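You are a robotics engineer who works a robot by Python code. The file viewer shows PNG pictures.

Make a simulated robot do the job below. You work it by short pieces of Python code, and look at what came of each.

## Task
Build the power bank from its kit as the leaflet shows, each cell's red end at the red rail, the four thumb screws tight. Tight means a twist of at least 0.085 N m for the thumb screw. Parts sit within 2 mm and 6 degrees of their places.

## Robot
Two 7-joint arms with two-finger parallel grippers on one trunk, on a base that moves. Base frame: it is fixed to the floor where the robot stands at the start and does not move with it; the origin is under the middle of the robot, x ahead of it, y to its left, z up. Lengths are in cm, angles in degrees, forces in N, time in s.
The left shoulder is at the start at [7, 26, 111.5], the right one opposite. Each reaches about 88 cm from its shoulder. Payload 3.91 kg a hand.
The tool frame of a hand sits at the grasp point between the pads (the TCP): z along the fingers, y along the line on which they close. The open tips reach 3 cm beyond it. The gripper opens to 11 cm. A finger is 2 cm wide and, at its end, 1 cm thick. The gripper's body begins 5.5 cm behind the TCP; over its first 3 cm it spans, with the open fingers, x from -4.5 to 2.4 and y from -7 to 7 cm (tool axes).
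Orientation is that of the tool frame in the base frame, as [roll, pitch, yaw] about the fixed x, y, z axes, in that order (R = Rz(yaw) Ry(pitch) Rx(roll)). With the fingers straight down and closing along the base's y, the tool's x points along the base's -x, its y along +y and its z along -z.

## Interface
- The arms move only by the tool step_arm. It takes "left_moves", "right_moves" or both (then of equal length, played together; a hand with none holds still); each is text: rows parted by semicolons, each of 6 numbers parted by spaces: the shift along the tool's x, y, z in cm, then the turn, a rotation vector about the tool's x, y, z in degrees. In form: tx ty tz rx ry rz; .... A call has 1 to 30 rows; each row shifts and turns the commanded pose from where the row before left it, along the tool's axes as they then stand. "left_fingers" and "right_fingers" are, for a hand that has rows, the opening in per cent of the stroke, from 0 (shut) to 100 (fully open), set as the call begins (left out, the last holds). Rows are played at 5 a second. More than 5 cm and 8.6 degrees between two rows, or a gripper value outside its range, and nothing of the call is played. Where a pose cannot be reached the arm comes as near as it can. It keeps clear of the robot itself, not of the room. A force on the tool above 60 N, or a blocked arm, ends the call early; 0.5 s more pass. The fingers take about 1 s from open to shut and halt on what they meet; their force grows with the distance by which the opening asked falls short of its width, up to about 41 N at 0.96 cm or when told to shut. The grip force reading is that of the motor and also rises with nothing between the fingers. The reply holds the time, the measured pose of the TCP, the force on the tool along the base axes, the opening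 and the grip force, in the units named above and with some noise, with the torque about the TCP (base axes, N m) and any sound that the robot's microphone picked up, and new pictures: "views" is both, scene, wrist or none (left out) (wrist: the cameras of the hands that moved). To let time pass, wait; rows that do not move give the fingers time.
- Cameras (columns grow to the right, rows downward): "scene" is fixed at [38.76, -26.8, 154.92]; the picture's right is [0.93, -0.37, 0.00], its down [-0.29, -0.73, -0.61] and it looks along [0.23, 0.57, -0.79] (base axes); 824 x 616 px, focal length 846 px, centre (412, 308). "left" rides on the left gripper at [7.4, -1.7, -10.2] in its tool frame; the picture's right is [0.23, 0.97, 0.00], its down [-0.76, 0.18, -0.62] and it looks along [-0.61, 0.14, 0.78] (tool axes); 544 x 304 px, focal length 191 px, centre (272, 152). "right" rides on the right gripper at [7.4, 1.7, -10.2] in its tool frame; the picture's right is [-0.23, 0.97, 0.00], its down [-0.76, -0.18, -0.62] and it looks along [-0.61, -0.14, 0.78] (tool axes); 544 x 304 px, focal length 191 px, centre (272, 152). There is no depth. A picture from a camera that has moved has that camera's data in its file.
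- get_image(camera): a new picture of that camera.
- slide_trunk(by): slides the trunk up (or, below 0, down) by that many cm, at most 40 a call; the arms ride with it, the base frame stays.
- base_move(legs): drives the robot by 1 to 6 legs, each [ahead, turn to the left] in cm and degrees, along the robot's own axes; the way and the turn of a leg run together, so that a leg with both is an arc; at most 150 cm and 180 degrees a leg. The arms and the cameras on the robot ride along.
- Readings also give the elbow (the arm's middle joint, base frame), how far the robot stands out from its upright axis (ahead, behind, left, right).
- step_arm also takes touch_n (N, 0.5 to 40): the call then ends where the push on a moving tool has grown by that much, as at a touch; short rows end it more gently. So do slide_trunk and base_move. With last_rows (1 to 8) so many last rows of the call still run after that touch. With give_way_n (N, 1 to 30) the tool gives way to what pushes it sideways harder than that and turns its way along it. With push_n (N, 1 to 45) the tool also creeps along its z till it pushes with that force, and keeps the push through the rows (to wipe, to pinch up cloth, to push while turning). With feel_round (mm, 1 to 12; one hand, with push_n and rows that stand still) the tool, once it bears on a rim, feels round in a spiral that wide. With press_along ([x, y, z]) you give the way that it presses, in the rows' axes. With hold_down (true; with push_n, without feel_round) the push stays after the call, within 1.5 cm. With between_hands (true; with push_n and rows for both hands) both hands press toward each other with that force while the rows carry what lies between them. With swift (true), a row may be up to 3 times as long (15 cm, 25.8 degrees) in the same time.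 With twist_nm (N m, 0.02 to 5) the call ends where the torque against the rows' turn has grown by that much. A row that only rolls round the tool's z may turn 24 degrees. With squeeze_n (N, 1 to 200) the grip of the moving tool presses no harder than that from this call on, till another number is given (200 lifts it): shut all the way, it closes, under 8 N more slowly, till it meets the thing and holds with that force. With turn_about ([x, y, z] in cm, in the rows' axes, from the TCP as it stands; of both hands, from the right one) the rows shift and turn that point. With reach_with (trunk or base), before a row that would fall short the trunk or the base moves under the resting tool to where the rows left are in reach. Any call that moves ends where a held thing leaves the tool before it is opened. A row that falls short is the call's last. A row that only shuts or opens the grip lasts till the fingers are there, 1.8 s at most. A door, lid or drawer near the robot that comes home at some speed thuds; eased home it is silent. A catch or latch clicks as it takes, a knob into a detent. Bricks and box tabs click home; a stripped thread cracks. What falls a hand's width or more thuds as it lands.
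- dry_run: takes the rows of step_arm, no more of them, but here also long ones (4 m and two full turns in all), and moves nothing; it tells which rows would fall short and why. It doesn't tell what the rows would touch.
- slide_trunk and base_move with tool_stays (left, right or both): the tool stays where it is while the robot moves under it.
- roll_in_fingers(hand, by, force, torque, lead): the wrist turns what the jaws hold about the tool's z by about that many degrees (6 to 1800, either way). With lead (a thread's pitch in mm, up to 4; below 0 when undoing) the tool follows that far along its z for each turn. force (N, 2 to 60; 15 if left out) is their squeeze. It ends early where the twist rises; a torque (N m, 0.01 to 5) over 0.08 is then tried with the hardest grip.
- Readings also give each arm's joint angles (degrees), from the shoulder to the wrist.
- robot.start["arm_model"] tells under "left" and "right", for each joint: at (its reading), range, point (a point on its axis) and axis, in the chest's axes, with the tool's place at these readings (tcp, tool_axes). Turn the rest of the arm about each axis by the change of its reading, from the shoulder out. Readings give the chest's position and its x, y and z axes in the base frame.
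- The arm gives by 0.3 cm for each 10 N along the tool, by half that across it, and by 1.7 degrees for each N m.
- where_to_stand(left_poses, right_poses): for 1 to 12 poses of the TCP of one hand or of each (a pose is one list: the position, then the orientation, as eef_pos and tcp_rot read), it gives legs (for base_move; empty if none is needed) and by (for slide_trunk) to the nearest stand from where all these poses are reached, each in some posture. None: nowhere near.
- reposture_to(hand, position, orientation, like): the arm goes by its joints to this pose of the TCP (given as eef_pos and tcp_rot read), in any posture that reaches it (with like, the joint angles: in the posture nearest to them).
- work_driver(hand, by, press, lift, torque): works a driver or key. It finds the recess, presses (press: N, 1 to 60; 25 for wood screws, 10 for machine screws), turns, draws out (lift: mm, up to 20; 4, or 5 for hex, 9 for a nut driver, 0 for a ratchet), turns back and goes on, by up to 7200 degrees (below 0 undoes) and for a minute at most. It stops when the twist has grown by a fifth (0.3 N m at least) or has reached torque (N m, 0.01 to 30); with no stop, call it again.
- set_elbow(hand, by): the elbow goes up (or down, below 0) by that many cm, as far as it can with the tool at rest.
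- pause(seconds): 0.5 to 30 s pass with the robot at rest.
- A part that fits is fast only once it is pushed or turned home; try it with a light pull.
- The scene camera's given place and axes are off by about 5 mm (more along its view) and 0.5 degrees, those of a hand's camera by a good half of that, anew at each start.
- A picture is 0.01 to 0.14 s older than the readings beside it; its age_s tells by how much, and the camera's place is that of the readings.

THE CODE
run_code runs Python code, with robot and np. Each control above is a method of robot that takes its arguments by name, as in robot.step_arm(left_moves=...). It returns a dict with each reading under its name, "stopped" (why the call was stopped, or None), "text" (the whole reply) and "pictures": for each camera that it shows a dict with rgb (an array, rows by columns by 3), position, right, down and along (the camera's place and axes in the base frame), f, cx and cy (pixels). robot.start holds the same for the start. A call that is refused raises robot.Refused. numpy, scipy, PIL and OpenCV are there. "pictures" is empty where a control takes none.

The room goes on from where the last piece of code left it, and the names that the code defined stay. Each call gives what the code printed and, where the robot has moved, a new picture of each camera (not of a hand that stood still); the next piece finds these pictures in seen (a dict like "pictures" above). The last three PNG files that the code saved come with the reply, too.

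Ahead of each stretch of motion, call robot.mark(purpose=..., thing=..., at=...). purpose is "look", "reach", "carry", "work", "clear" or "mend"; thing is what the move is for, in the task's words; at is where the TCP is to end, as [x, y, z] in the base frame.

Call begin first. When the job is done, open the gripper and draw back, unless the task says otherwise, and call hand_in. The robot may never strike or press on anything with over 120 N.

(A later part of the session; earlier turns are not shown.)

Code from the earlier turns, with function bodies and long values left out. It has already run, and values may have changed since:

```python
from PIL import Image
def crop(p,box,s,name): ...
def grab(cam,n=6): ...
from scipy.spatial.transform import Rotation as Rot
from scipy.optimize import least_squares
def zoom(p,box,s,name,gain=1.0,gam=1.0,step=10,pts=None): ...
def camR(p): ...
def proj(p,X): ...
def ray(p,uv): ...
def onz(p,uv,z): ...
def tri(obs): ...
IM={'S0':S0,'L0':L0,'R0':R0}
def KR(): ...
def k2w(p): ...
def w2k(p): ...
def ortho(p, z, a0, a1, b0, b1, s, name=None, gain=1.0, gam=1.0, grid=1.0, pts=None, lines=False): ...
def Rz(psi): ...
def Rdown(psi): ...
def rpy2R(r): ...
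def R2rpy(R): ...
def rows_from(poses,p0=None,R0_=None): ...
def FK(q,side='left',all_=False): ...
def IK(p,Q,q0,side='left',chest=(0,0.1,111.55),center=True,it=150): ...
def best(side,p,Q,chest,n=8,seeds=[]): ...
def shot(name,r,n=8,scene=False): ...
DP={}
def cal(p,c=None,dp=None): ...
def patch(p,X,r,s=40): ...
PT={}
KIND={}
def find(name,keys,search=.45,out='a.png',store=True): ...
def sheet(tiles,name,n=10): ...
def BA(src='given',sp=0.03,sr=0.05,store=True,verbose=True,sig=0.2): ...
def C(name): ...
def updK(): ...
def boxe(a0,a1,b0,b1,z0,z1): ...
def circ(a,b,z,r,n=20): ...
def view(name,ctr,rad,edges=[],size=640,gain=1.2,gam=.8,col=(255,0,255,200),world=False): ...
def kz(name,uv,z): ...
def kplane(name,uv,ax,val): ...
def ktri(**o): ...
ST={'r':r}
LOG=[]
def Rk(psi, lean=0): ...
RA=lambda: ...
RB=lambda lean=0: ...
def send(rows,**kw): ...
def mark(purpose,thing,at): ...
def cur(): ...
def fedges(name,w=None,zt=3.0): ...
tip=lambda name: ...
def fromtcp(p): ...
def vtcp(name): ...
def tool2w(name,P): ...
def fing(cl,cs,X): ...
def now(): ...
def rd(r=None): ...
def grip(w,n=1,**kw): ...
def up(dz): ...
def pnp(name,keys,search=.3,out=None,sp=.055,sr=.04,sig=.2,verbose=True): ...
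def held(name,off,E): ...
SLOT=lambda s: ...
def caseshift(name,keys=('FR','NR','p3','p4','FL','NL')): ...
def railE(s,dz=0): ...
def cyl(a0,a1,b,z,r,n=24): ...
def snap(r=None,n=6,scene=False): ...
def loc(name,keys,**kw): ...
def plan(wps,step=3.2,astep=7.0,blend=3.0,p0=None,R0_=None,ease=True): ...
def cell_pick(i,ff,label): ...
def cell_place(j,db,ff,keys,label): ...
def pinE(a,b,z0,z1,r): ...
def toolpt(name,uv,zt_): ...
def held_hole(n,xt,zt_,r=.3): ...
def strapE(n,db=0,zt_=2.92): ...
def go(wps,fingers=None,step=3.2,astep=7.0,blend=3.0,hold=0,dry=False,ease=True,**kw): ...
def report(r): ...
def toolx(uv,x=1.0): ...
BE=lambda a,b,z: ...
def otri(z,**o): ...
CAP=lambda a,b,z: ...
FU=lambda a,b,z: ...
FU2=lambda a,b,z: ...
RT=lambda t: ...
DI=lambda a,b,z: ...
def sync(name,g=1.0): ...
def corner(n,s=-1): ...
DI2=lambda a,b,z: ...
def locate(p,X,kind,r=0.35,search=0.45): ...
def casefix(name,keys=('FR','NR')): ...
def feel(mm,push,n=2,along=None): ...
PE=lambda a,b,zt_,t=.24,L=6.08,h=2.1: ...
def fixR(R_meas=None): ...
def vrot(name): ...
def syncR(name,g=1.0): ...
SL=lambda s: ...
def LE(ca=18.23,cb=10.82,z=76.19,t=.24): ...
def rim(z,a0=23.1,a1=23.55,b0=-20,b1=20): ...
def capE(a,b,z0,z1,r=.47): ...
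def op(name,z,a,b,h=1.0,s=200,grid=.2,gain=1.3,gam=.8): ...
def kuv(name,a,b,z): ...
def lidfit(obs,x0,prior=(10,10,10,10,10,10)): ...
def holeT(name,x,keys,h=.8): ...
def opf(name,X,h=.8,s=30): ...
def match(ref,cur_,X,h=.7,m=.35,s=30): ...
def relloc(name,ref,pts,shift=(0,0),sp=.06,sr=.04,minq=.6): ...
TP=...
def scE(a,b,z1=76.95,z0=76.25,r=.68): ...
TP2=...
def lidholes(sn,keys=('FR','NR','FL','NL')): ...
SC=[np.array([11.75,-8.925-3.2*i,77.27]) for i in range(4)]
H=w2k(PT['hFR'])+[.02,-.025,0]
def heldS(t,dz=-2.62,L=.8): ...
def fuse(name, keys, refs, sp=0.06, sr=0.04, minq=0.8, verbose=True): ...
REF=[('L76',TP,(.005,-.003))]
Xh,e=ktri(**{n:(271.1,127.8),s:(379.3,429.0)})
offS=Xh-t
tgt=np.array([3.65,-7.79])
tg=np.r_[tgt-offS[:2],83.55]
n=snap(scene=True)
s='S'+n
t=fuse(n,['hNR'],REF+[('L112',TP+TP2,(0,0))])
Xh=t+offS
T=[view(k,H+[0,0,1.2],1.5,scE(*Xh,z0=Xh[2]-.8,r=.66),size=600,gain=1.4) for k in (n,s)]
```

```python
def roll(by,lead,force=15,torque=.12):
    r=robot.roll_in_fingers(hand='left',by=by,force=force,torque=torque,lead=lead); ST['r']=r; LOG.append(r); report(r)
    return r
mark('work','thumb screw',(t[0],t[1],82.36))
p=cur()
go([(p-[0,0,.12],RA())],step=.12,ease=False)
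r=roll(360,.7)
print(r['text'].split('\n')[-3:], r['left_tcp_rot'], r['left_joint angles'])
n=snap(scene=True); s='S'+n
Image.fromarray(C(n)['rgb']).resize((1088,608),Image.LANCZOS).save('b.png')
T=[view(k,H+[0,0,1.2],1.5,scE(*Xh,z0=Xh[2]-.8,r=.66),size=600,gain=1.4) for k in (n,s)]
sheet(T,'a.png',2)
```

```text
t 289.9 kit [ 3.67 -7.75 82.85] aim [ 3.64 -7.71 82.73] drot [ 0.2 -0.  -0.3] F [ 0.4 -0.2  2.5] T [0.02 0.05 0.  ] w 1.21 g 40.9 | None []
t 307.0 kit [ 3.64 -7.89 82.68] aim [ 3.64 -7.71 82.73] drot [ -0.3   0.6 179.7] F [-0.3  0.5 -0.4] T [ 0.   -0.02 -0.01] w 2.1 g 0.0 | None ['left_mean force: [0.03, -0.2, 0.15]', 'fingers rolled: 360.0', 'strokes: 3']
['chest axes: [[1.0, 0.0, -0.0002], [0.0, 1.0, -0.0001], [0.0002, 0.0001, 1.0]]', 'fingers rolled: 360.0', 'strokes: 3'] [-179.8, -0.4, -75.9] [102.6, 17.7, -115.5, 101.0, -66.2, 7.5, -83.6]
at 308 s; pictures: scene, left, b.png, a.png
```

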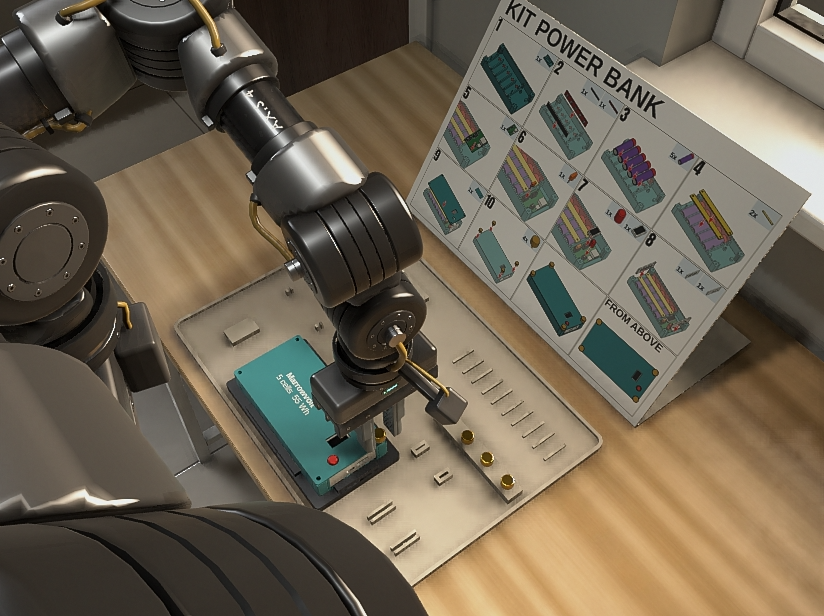

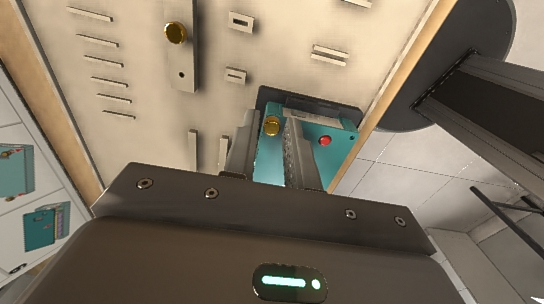

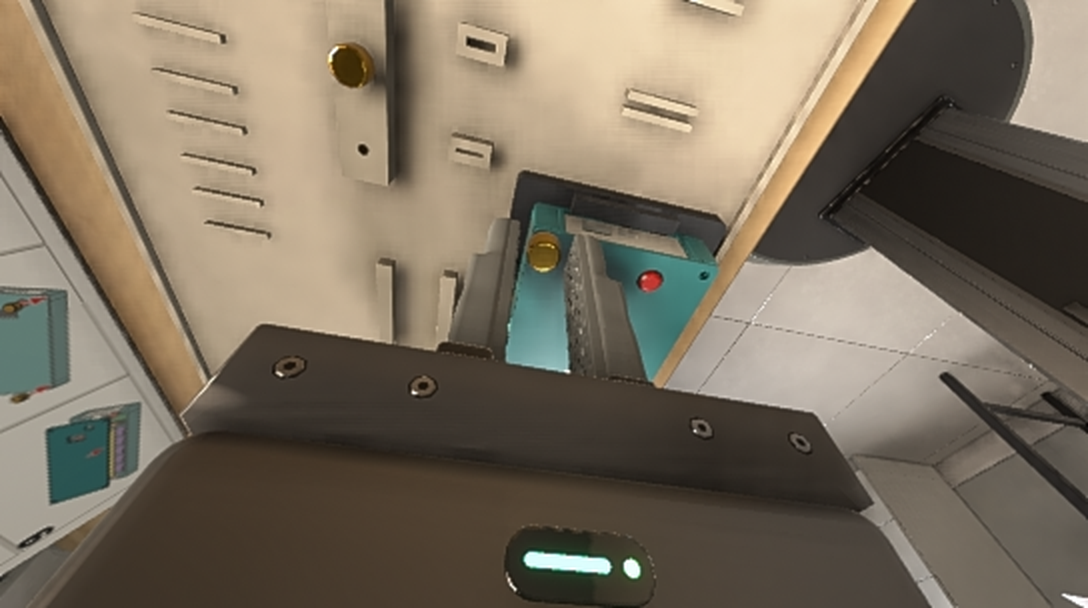

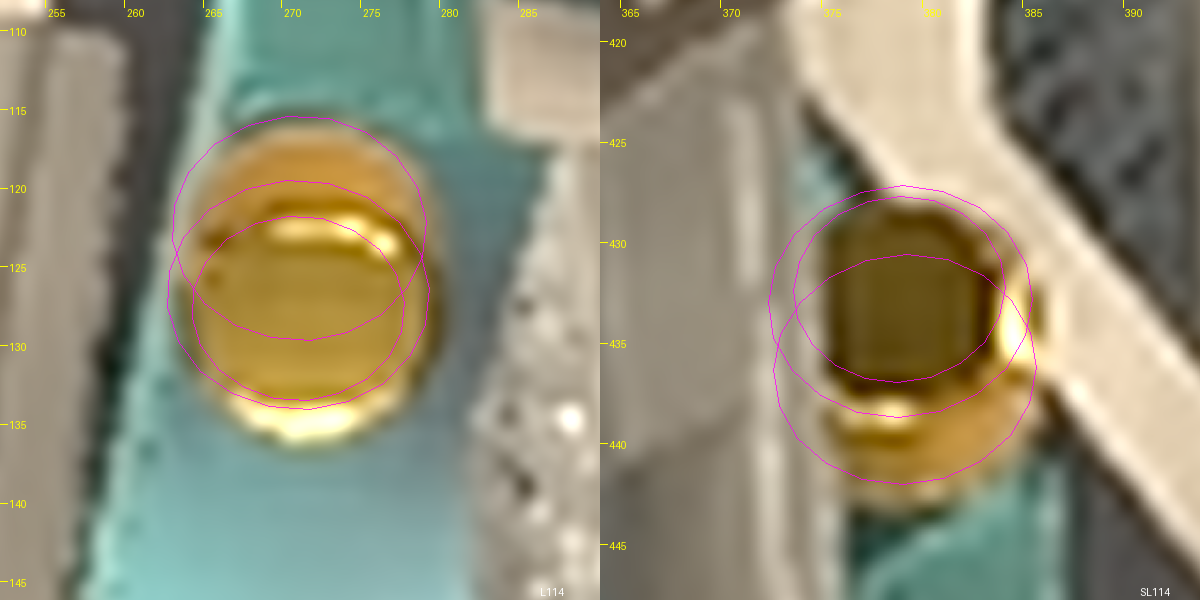

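```python
fixR(); ST['p']=np.array(ST['r']['left_eef_pos'],float)
t=fuse(n,['hNR'],[('L110',TP+TP2+[(7.5,-9.7,75.8),(7.5,-13.7,75.8)],(0,0))])
print(loc(n,['hNR']))
Xh2,e=ktri(**{n:(271.7,128.3),s:(378.9,432.9)}); print(Xh2,e)
lidholes(s,('NR','FL','NL'))
T=[view(k,H+[0,0,1.2],1.5,scE(*Xh2,z0=Xh2[2]-.8,r=.66),size=600,gain=1.4) for k in (n,s)]
sheet(T,'a.png',2)
```

```text
L114 n 1 vtcp [ 3.702 -7.876 82.605] aim [ 3.638 -7.891 82.68 ] rot [-0.04  0.02  0.06] res [[-0.0, -0.1]]
L114 dp [ 0.08  -0.083 -0.09  -0.015 -0.019  0.004] vtcp [ 3.698 -7.869 82.611] aim [ 3.638 -7.891 82.68 ] {}
[ 3.698 -7.869 82.611]
[ 3.646 -7.794 79.985] 0.3
NR [-3.712 -7.825 78.83 ] FL [ 3.584  7.853 78.829] NL [-3.703  7.819 78.826]
at 308 s; pictures: a.png
```

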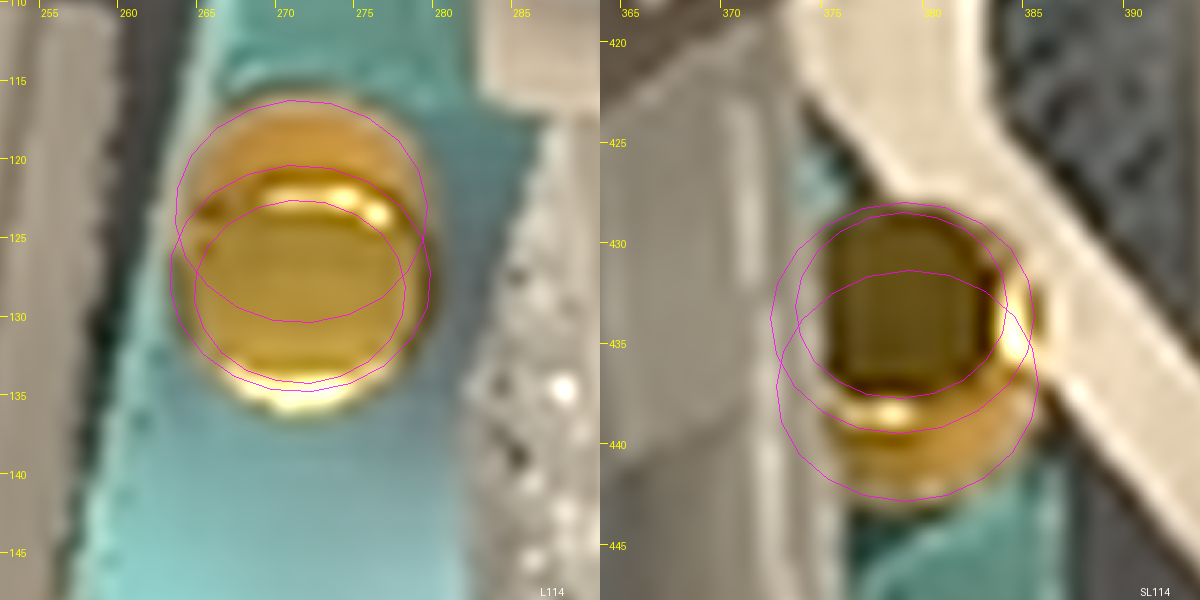

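```python
r=roll(1800,.8)
print(r['text'].split('\n')[-4:], r['left_tcp_rot'], r['left_joint angles'])
fixR(); ST['p']=np.array(ST['r']['left_eef_pos'],float)
n=snap(scene=True); s='S'+n
Image.fromarray(C(n)['rgb']).resize((1088,608),Image.LANCZOS).save('b.png')
Xf=np.array([3.65,-7.8,79.63])
T=[view(k,H+[0,0,.8],1.5,scE(*Xf,z0=Xf[2]-.8,r=.66),size=600,gain=1.4) for k in (n,s)]
sheet(T,'a.png',2)
```

```text
t 373.5 kit [ 3.67 -7.85 82.59] aim [ 3.64 -7.89 82.68] drot [  0.3  -0.2 -70.9] F [ 0.5 -0.3 -1. ] T [0.03 0.03 0.02] w 2.15 g 0.0 | None ['left_mean force: [0.04, 0.0, 0.4]', 'fingers rolled: 1150.0', 'strokes: 7']
['chest position: [-0.01, -0.05, 111.52]', 'chest axes: [[1.0, 0.0, -0.0002], [0.0, 1.0, -0.0001], [0.0002, 0.0001, 1.0]]', 'fingers rolled: 1150.0', 'strokes: 7'] [-179.8, -0.1, -146.8] [95.8, 19.6, -104.4, 99.2, -76.7, 3.4, -157.5]
at 374 s; pictures: scene, left, b.png, a.png
```

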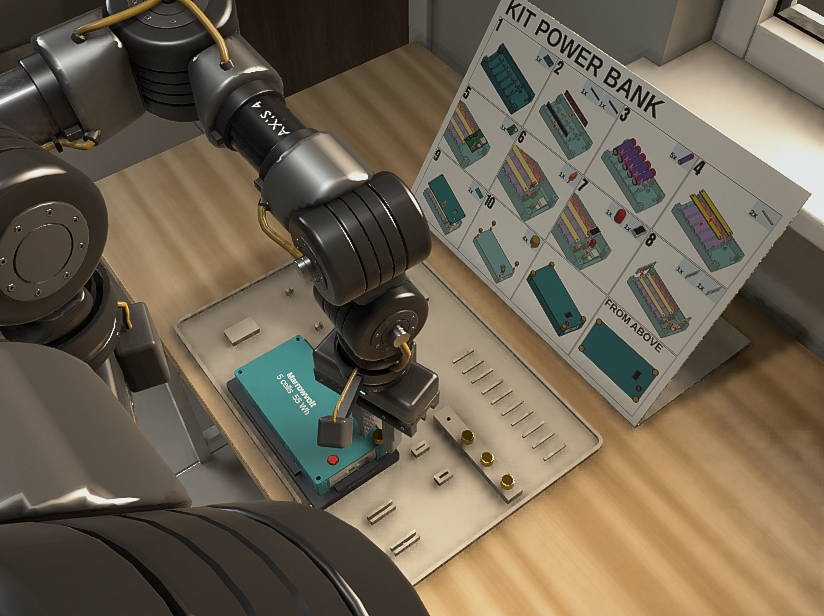

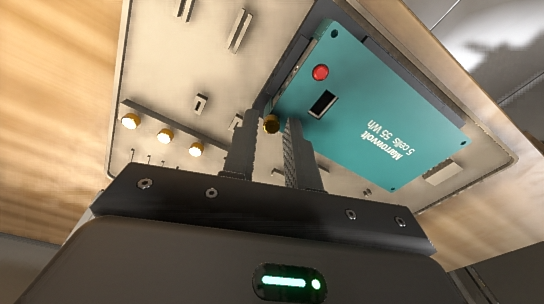

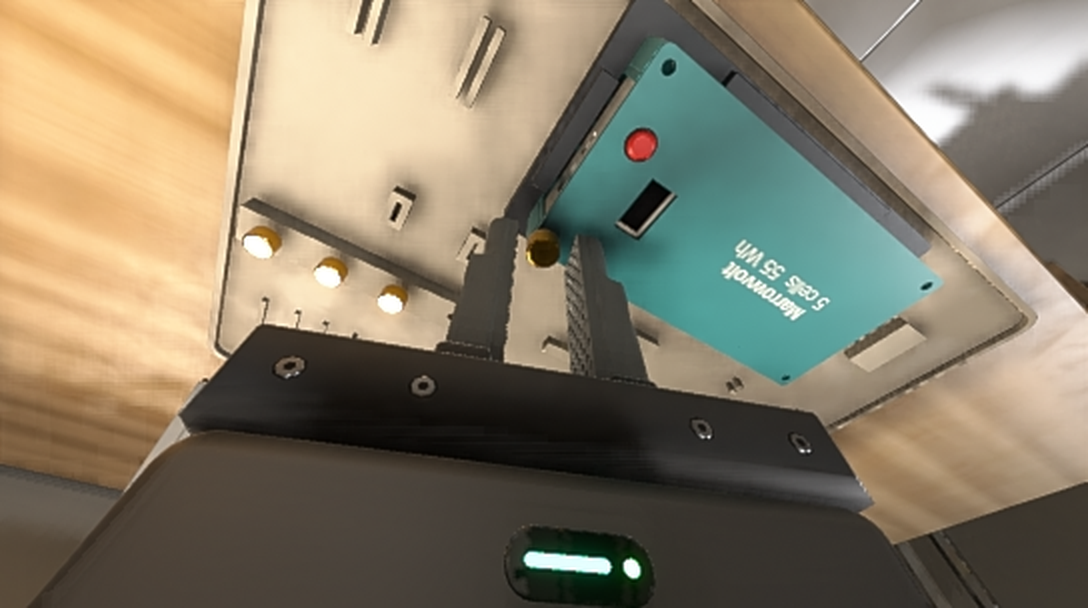

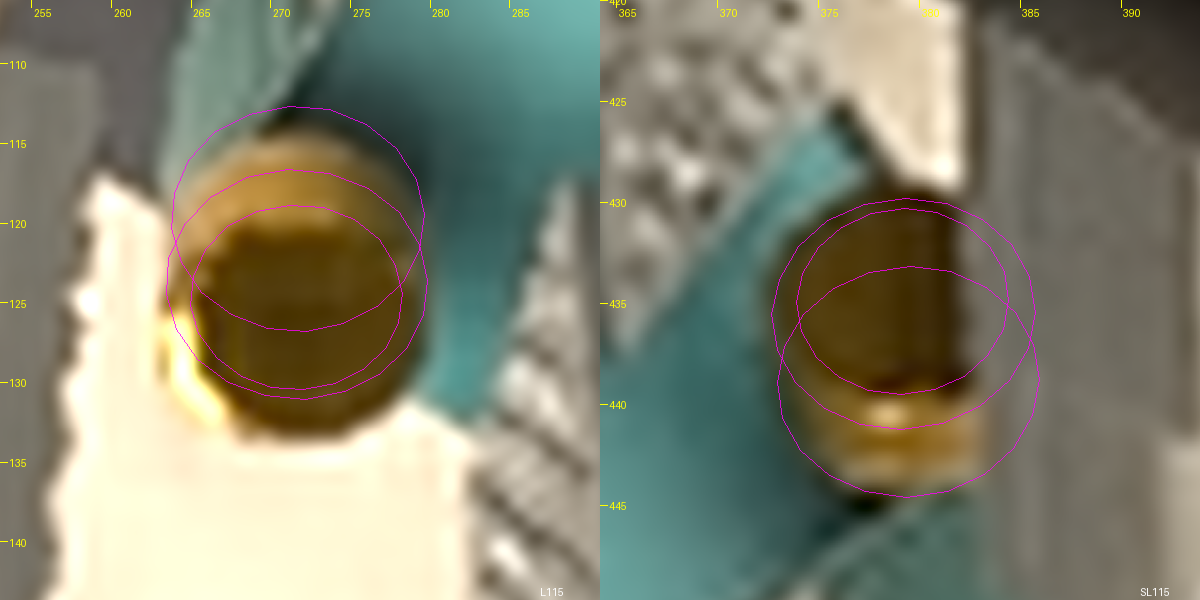

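```python
print(r['text']); print([k for k in r if not k.startswith(('left','right'))])
lidholes(s,('NR','FL','NL'))
print(loc(n,['hNR','hNL','hFL'],out='c.png'),vrot(n))
Xh3,e=ktri(**{n:(271.6,126.9),s:(378.7,434.2)}); print(Xh3,e)
T=[view(k,H+[0,0,.8],1.5,scE(*Xh3,z0=Xh3[2]-.8,r=.66),size=600,gain=1.4) for k in (n,s)]
sheet(T,'a.png',2)
```

```text
time_s: 373.5
left_eef_pos: [51.64, 14.39, 82.59]
left_tcp_rot: [-179.8, -0.1, -146.8]
left_contact_force: [0.6, -0.2, -1.0]
left_mean force: [0.04, 0.0, 0.4]
left_torque: [0.02, 0.04, 0.02]
left_width: 2.15
left_grasp_force: 0.0
left_joint angles: [95.8, 19.6, -104.4, 99.2, -76.7, 3.4, -157.5]
left_elbow: [43.41, 35.78, 114.44]
right_eef_pos: [31.54, 2.83, 111.1]
right_tcp_rot: [-179.9, 0.0, 180.0]
right_contact_force: [1.2, 0.0, 0.9]
right_mean force: [-0.03, -0.05, 0.24]
right_torque: [0.03, 0.01, -0.01]
right_width: 10.99
right_grasp_force: 0.0
right_joint angles: [131.9, -1.5, -79.2, 111.8, -79.6, 41.6, -148.5]
right_elbow: [34.73, -21.99, 137.17]
trunk travel left (down, up): [-62.4, 31.6]
robot x, y, heading: [-0.17, -0.1, -0.1]
stands out: [56.7, 28.4, 42.7, 32.3]
chest position: [-0.01, -0.05, 111.52]
chest axes: [[1.0, 0.0, -0.0002], [0.0, 1.0, -0.0001], [0.0002, 0.0001, 1.0]]
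fingers rolled: 1150.0
strokes: 7
['stopped', 'text', 'time_s', 'trunk travel left (down, up)', 'robot x, y, heading', 'stands out', 'chest position', 'chest axes', 'fingers rolled', 'strokes', 'pictures']
NR [-3.702 -7.801 78.83 ] FL [ 3.638  7.853 78.829] NL [-3.653  7.833 78.826] 
L115 dp [-0.053 -0.081 -0.072 -0.025  0.007 -0.016] vtcp [ 3.636 -7.867 82.502] aim [ 3.67  -7.847 82.59 ] {}
[ 3.636 -7.867 82.502] [-0.03 -0.05  0.04]
[ 3.544 -7.886 79.971] 0.2
at 374 s; pictures: c.png, a.png
```

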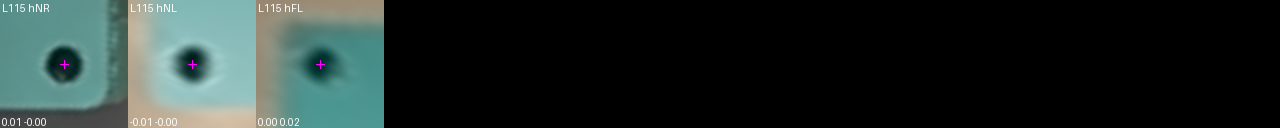

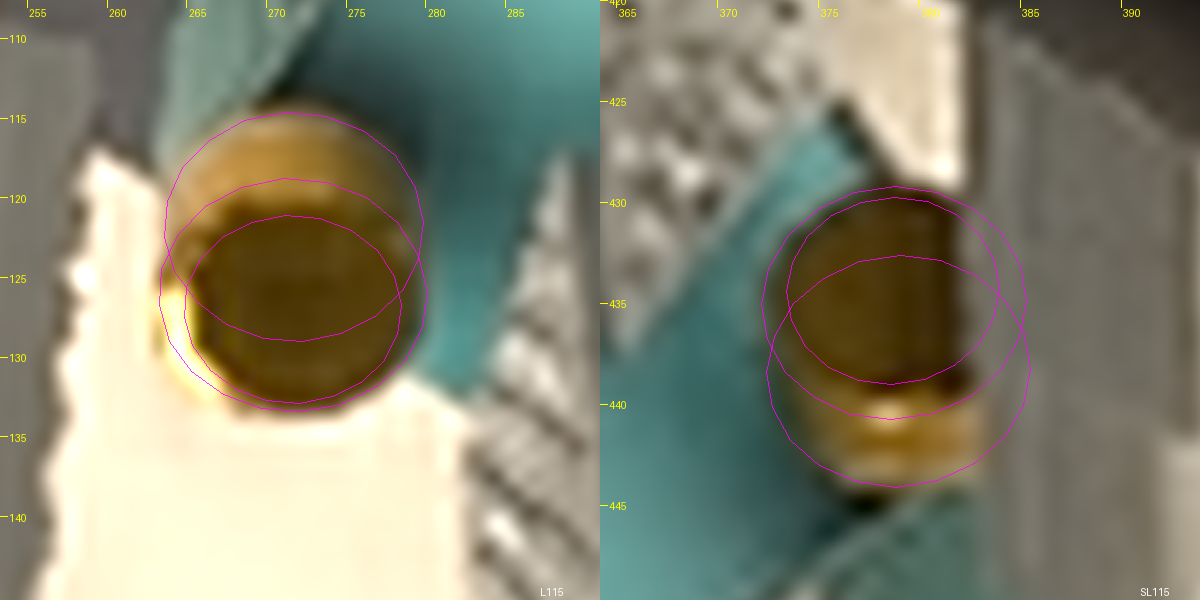

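```python
def headz(name,uv,ab):
    f=lambda z:(proj(C(name),k2w([ab[0],ab[1],z[0]]))[0]-uv); r=least_squares(f,[79.8]); return round(r.x[0],3),r.fun.round(1)
print(headz(n,(271.6,126.9),(3.6,-7.8)),headz(s,(378.7,434.2),(3.6,-7.8)))
r=roll(1800,.8)
print(r['text'].split('\n')[-4:], r['left_tcp_rot'], r['left_joint angles'])
fixR(); ST['p']=np.array(ST['r']['left_eef_pos'],float)
n=snap(scene=True); s='S'+n
Image.fromarray(C(n)['rgb']).resize((1088,608),Image.LANCZOS).save('b.png')
Xf=np.array([3.62,-7.8,79.63])
T=[view(k,H+[0,0,.8],1.5,scE(*Xf,z0=Xf[2]-.8,r=.66),size=600,gain=1.4) for k in (n,s)]
sheet(T,'a.png',2)
```

```text
(np.float64(79.782), array([0.6, 0. ])) (np.float64(79.826), array([ 0., -0.]))
t 433.8 kit [ 3.58 -7.91 82.05] aim [ 3.67 -7.85 82.59] drot [0.1 0.3 0.2] F [ 0.  -0.6 -0.2] T [0.01 0.03 0.01] w 2.11 g 0.2 | None ['left_mean force: [0.06, 0.48, -0.26]', 'fingers rolled: 900.0', 'strokes: 6']
['chest position: [0.06, 0.12, 111.32]', 'chest axes: [[1.0, 0.0, -0.0002], [0.0, 1.0, -0.0001], [0.0002, 0.0001, 1.0]]', 'fingers rolled: 900.0', 'strokes: 6'] [180.0, -0.3, -146.6] [94.2, 19.8, -102.2, 98.8, -78.6, 2.5, -157.9]
at 434 s; pictures: scene, b.png, a.png
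```

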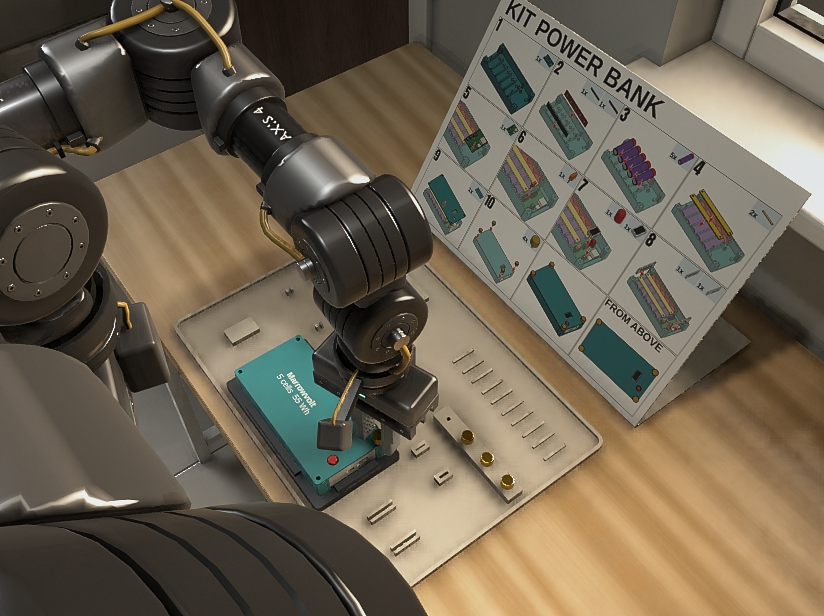

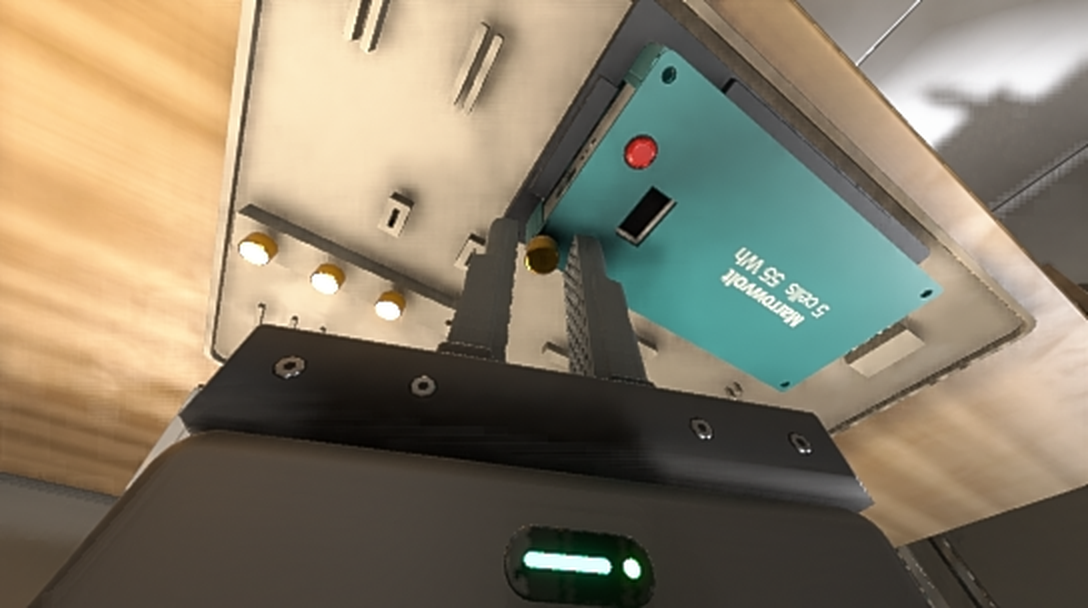

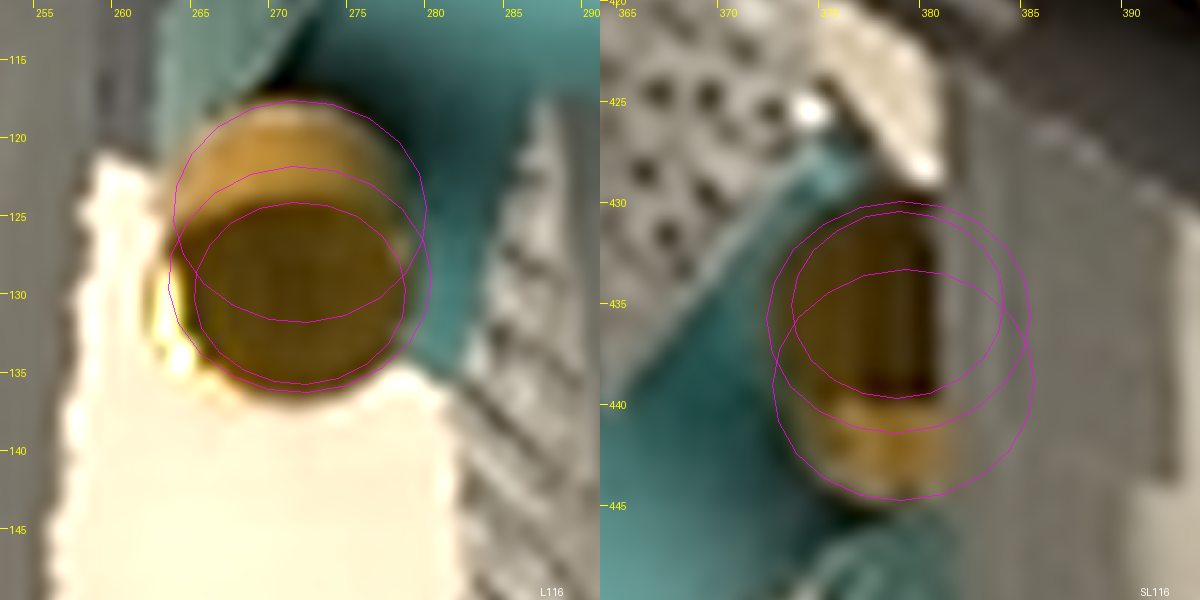

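```python
lidholes(s,('NR','FL','NL'))
print(loc(n,['hNR','hNL','hFL']),vrot(n))
def fk_k(r): 
    return r['left_joint angles']
ab=w2k(PT['hNR'])[:2]+Rot.from_euler('z',np.arctan2(-(w2k(PT['hNL'])-w2k(PT['hNR']))[0],15.69)).apply([7.29,0,0])[:2]; print(ab)
print(headz(n,(271.2,130.2),ab),headz(s,(378.7,434.7),ab))
T=[]
for k in ['SL113','SL114','SL115','SL116']:
    T.append(view(k,(3.6,-7.8,79.3),1.3,scE(ab[0],ab[1],79.7,z0=78.9,r=.66),size=450,gain=1.5))
for k in ['L113','L114','L115','L116']:
    T.append(view(k,(3.6,-7.8,79.3),1.3,scE(ab[0],ab[1],79.7,z0=78.9,r=.66),size=450,gain=1.5))
sheet(T,'a.png',4)
```

```text
NR [-3.721 -7.794 78.83 ] FL [ 3.654  7.844 78.829] NL [-3.63   7.887 78.826] 
L116 dp [-0.084  0.001  0.096  0.016  0.017 -0.025] vtcp [ 3.48  -7.9   82.163] aim [ 3.582 -7.907 82.05 ] {}
[ 3.48  -7.9   82.163] [-0.01  0.02 -0.03]
[ 3.569 -7.836]
(np.float64(79.753), array([-0.1, -0. ])) (np.float64(79.808), array([-0.,  0.]))
at 434 s; pictures: a.png
```

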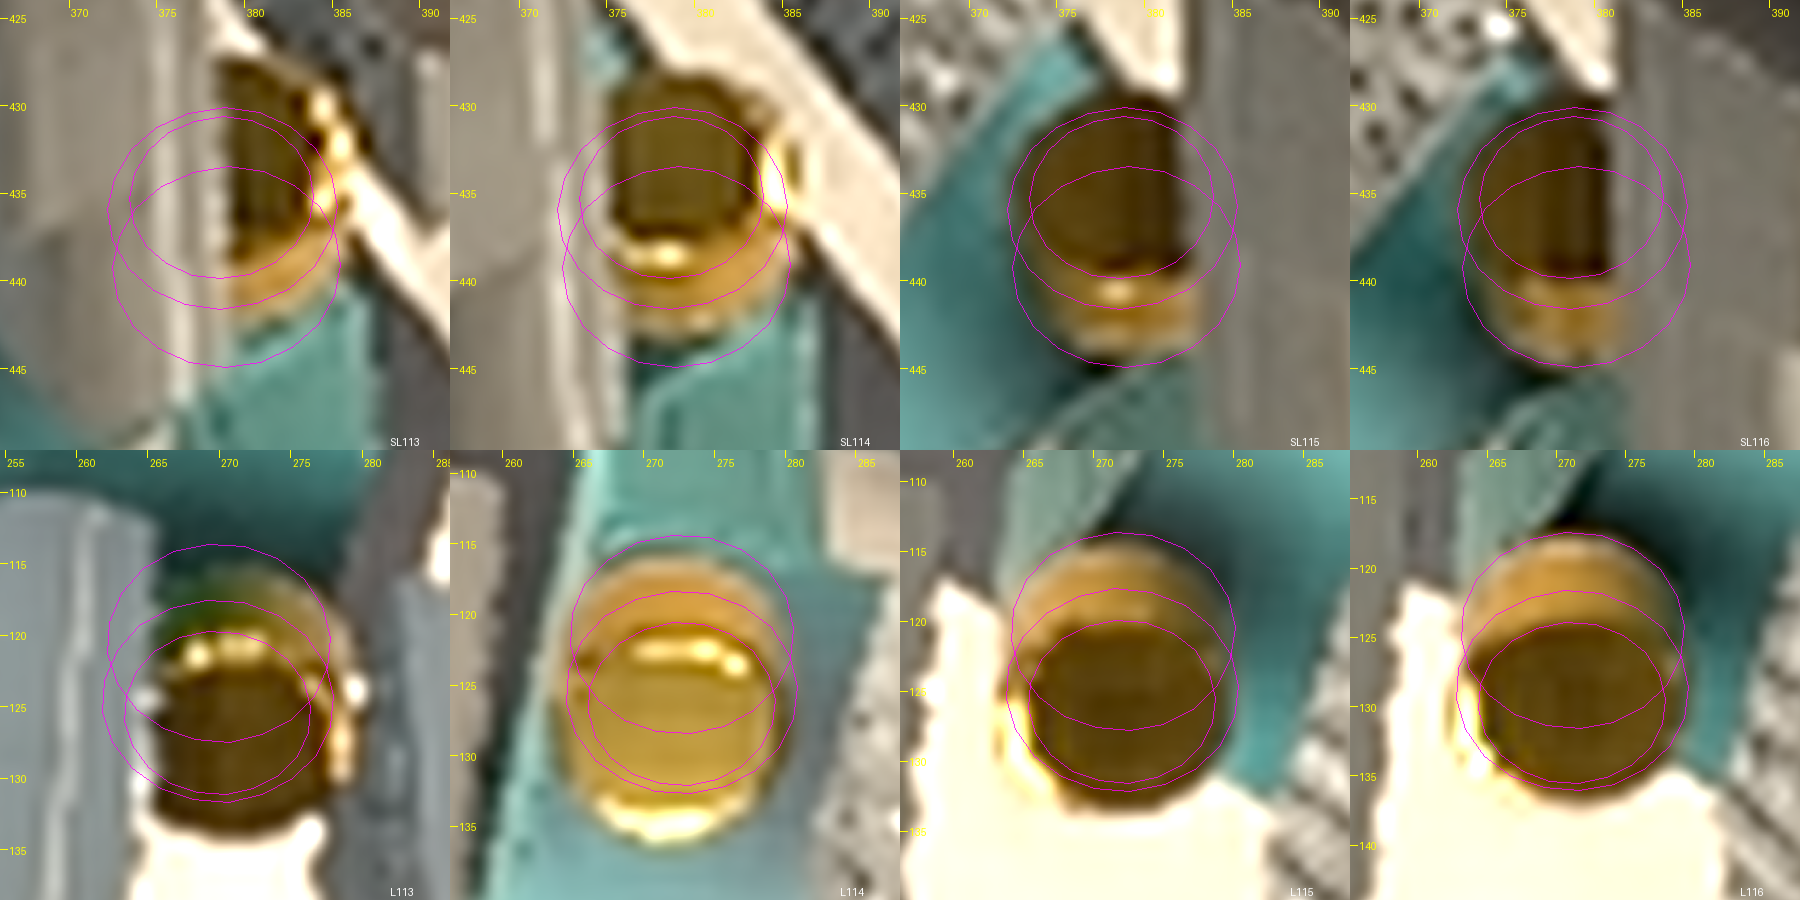

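```python
O={}
for k in ['L112','L113','L114',s,'SL112']:
    uv,Y,_=locate(C(k),k2w([11.7,-8.95,76.4]),'dark',.35,.4); O[k]=uv; print(k,uv.round(1),w2k(Y).round(2))
print(ktri(**O)); print(ktri(**{k:O[k] for k in ['L112','L113','SL112']}))
T=[view(k,SC[1]-[0,0,.4],1.4,scE(11.70,-12.15,77.28,z0=76.47,r=.66),size=450,gain=1.2) for k in ['L112','L114','L115','L116']]
T+=[view(k,SC[1]-[0,0,.4],1.4,size=450,gain=1.2) for k in ['L112','L114','L115','L116']]
sheet(T,'a.png',4)
sheet([view(k,(3.6,-7.8,79.3),1.5,size=600,gain=1.6) for k in ['L115','L116']],'b.png',2)
```

```text
L112 [342.4 128.3] [11.68 -8.86 76.4 ]
L113 [344.1 133.1] [11.65 -8.86 76.4 ]
L114 [181.6  74.9] [11.71 -9.05 76.4 ]
SL116 [448.6 419. ] [11.68 -9.07 76.4 ]
SL112 [448.6 419. ] [11.68 -9.07 76.4 ]
(array([11.784, -8.968, 76.177]), np.float64(0.2))
(array([11.784, -8.968, 76.177]), np.float64(0.2))
at 434 s; pictures: a.png, b.png
```

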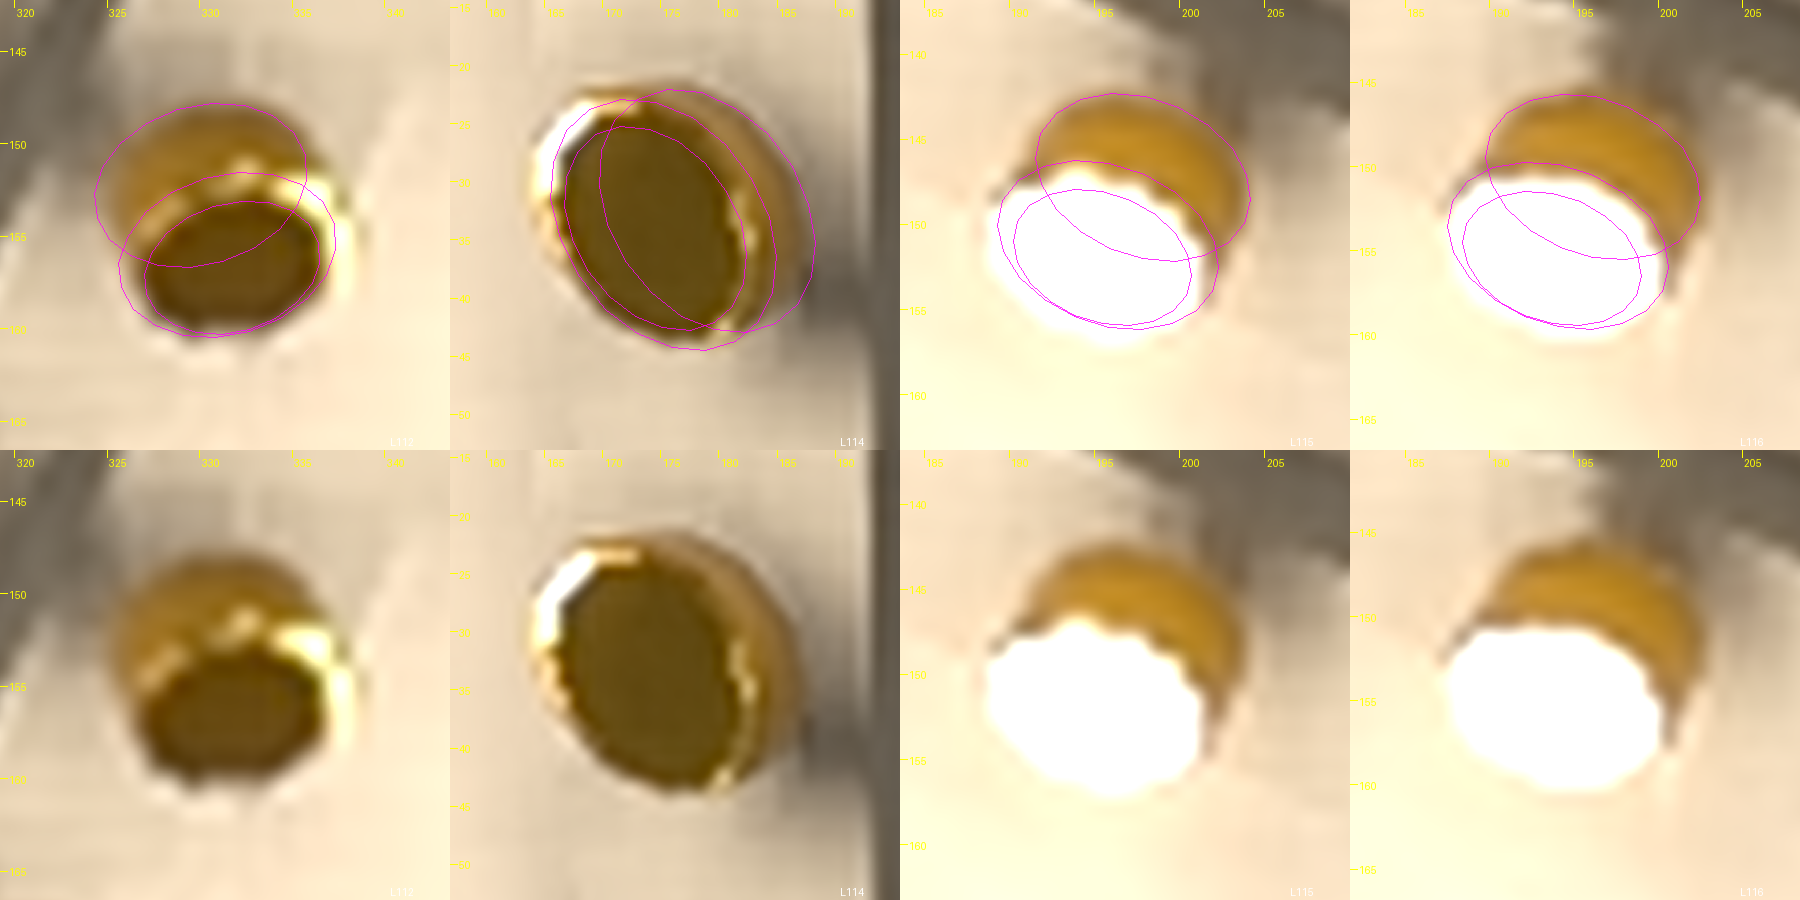

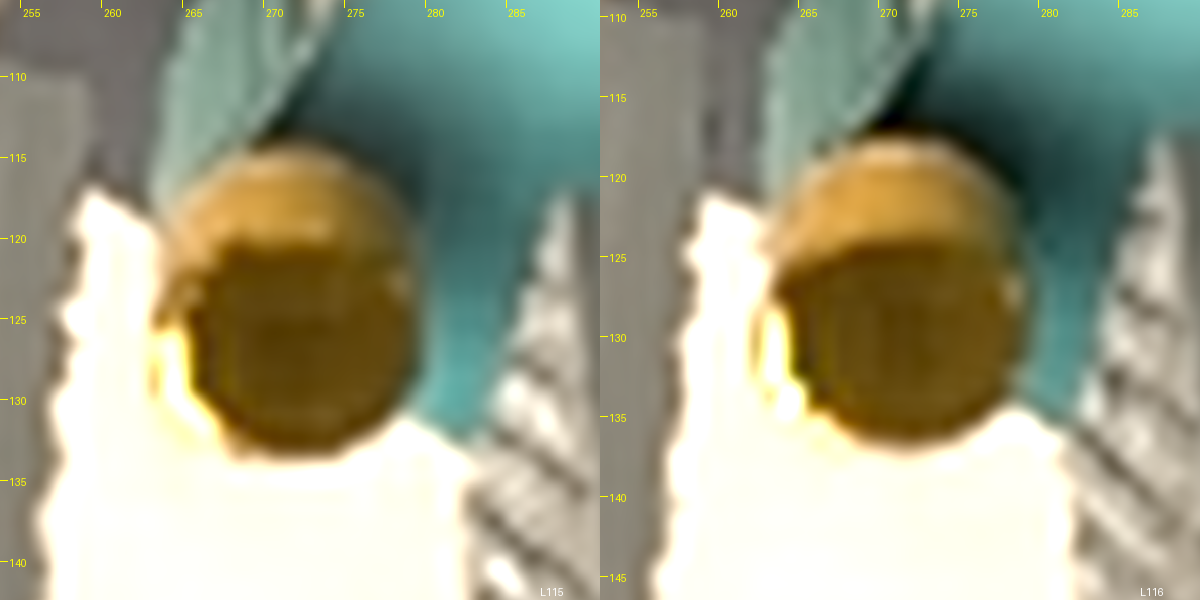

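```python
def rows_call(rows,**kw):
    txt='; '.join(' '.join('%.4f'%x for x in r_) for r_ in rows)
    d=robot.dry_run(left_moves=txt)
    if 'every row is in reach' not in d['text']: print(d['text']); raise RuntimeError
    r=robot.step_arm(left_moves=txt,**kw); ST['r']=r; LOG.append(r)
    if not r['stopped']:
        for q in rows:
            ST['p']=ST['p']+ST['R']@np.array(q[:3],float); ST['R']=ST['R']@Rot.from_rotvec(q[3:],degrees=True).as_matrix()
    else:
        fixR()
    report(r); return r
def yawk(R=None):
    R=ST['R'] if R is None else R
    x=KR().T@R[:,0]; return np.degrees(np.arctan2(x[1],x[0]))
print(yawk(),yawk(RA()))
sync(n,1)
d=ST['R'].T@(k2w([3.57,-7.835,82.2])-ST['p'])
back=(yawk(RA())-yawk())%360; print(back)
w=np.array([.4,.8]+[1]*10+[.6,.25]); w=w/w.sum()*back
mark('work','thumb screw',(3.57,-7.835,82.2))
rows_call([[*d,0,0,0]]+[[0,0,0,0,0,-x] for x in w])
n=snap(scene=True); s='S'+n
print(loc(n,['hNR']),vrot(n))
T=[view(k,(3.6,-7.8,79.3),1.5,scE(3.569,-7.836,79.8,z0=79,r=.66),size=600,gain=1.4) for k in (n,s)]
sheet(T,'a.png',2)
```

```text
-160.96729975194444 90.00000000000001
250.96729975194444
t 437.3 kit [ 3.62 -7.94 82.22] aim [ 3.57 -7.84 82.2 ] drot [-0.  -0.1  0.2] F [0.2 0.4 0.2] T [-0.02  0.03  0.03] w 2.11 g 0.1 | None []
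L117 dp [-0.06   0.056 -0.02   0.009  0.007 -0.007] vtcp [ 3.571 -7.806 82.244] aim [ 3.57  -7.835 82.2  ] {}
[ 3.571 -7.806 82.244] [ 0.04 -0.12  0.22]
at 437 s; pictures: scene, left, a.png
```

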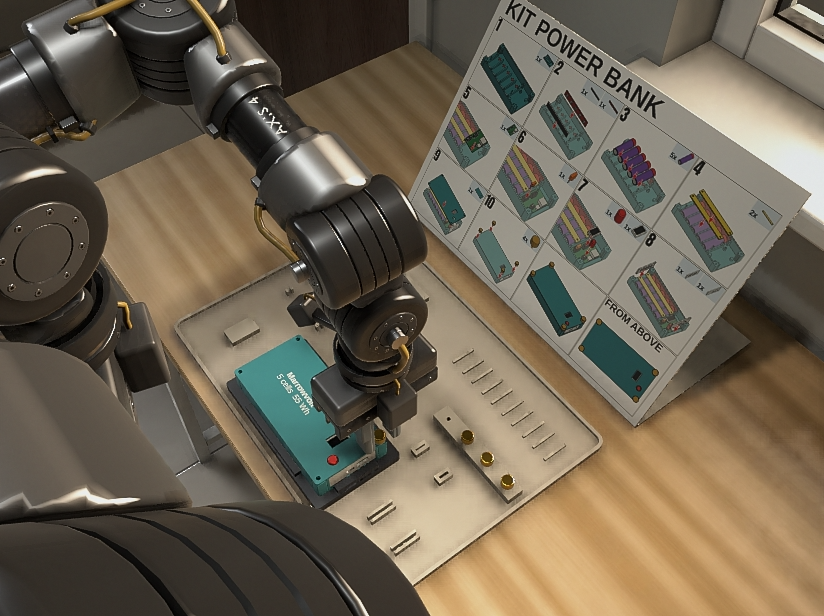

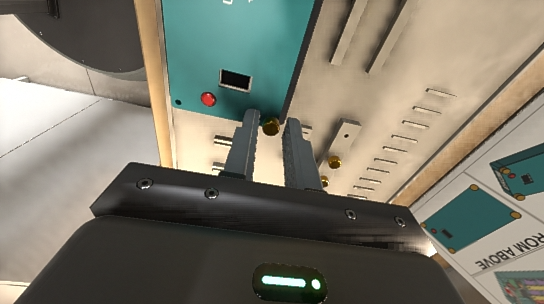

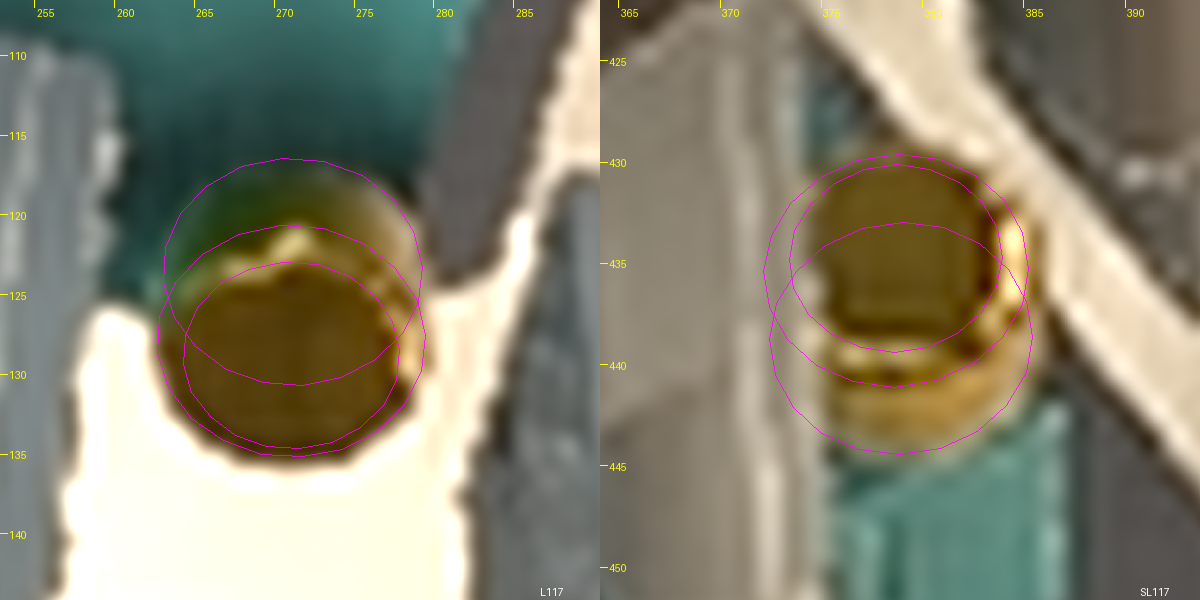

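```python
grip(0,n=1,squeeze_n=200)
y0=yawk(rpy2R(ST['r']['left_tcp_rot']))
r=rows_call([[0,0,0,0,0,2.0]]*30,twist_nm=.12)
print('turned',y0-yawk(rpy2R(r['left_tcp_rot'])), r['text'].split('\n')[-2:])
```

```text
t 437.9 kit [ 3.65 -7.95 82.2 ] aim [ 3.57 -7.84 82.2 ] drot [-0.  -0.1  0.1] F [0.5 0.4 0.1] T [ 0.02 -0.    0.05] w 1.22 g 40.7 | None ['left_mean force: [0.03, -0.12, 0.25]']
t 441.5 kit [ 3.61 -7.93 82.2 ] aim [ 3.57 -7.84 82.2 ] drot [0. 0. 0.] F [-0.1 -0.6 -0.1] T [-0.01 -0.03 -0.02] w 1.23 g 41.4 | stopped in row 7 (left hand): the torque grew by the amount asked; the commanded pose is now the measured one []
turned 12.200000000000017 ['chest axes: [[1.0, 0.0, -0.0001], [0.0, 1.0, -0.0001], [0.0001, 0.0001, 1.0]]', 'stopped in row 7 (left hand): the torque grew by the amount asked; the commanded pose is now the measured one']
at 442 s; pictures: scene, left
```

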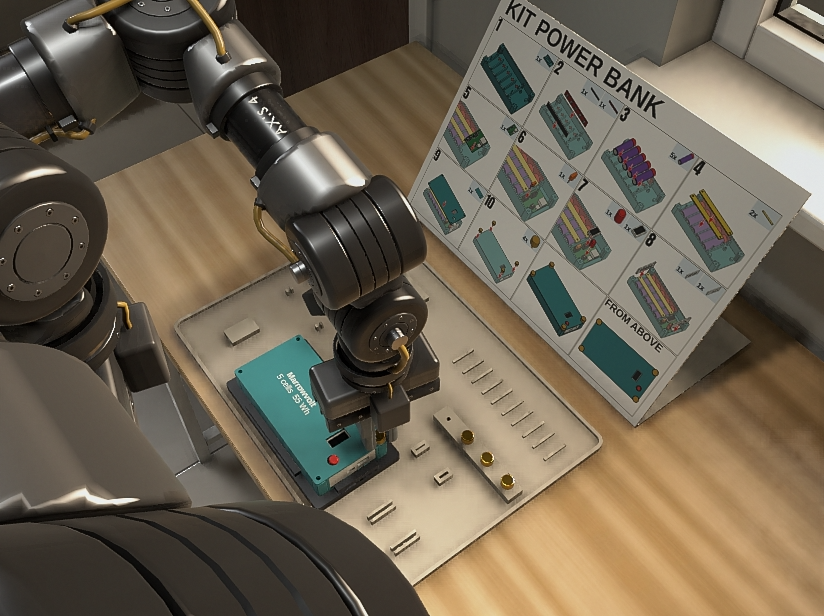

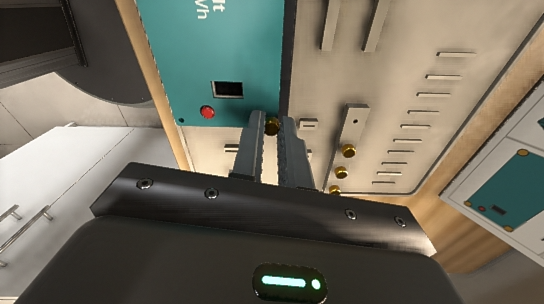

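```python
y0=yawk(rpy2R(ST['r']['left_tcp_rot']))
r=rows_call([[0,0,0,0,0,1.5]]*20,twist_nm=.12)
print('turned',y0-yawk(rpy2R(r['left_tcp_rot'])), r['text'].split('\n')[-1:])
```

```text
t 442.5 kit [ 3.62 -7.94 82.2 ] aim [ 3.57 -7.84 82.2 ] drot [0. 0. 0.] F [-0.2 -0.3  0.5] T [-0.   -0.04 -0.03] w 1.23 g 41.0 | stopped in row 3 (left hand): the torque grew by the amount asked; the commanded pose is now the measured one []
turned 1.799999999999983 ['stopped in row 3 (left hand): the torque grew by the amount asked; the commanded pose is now the measured one']
at 443 s; pictures: scene
```

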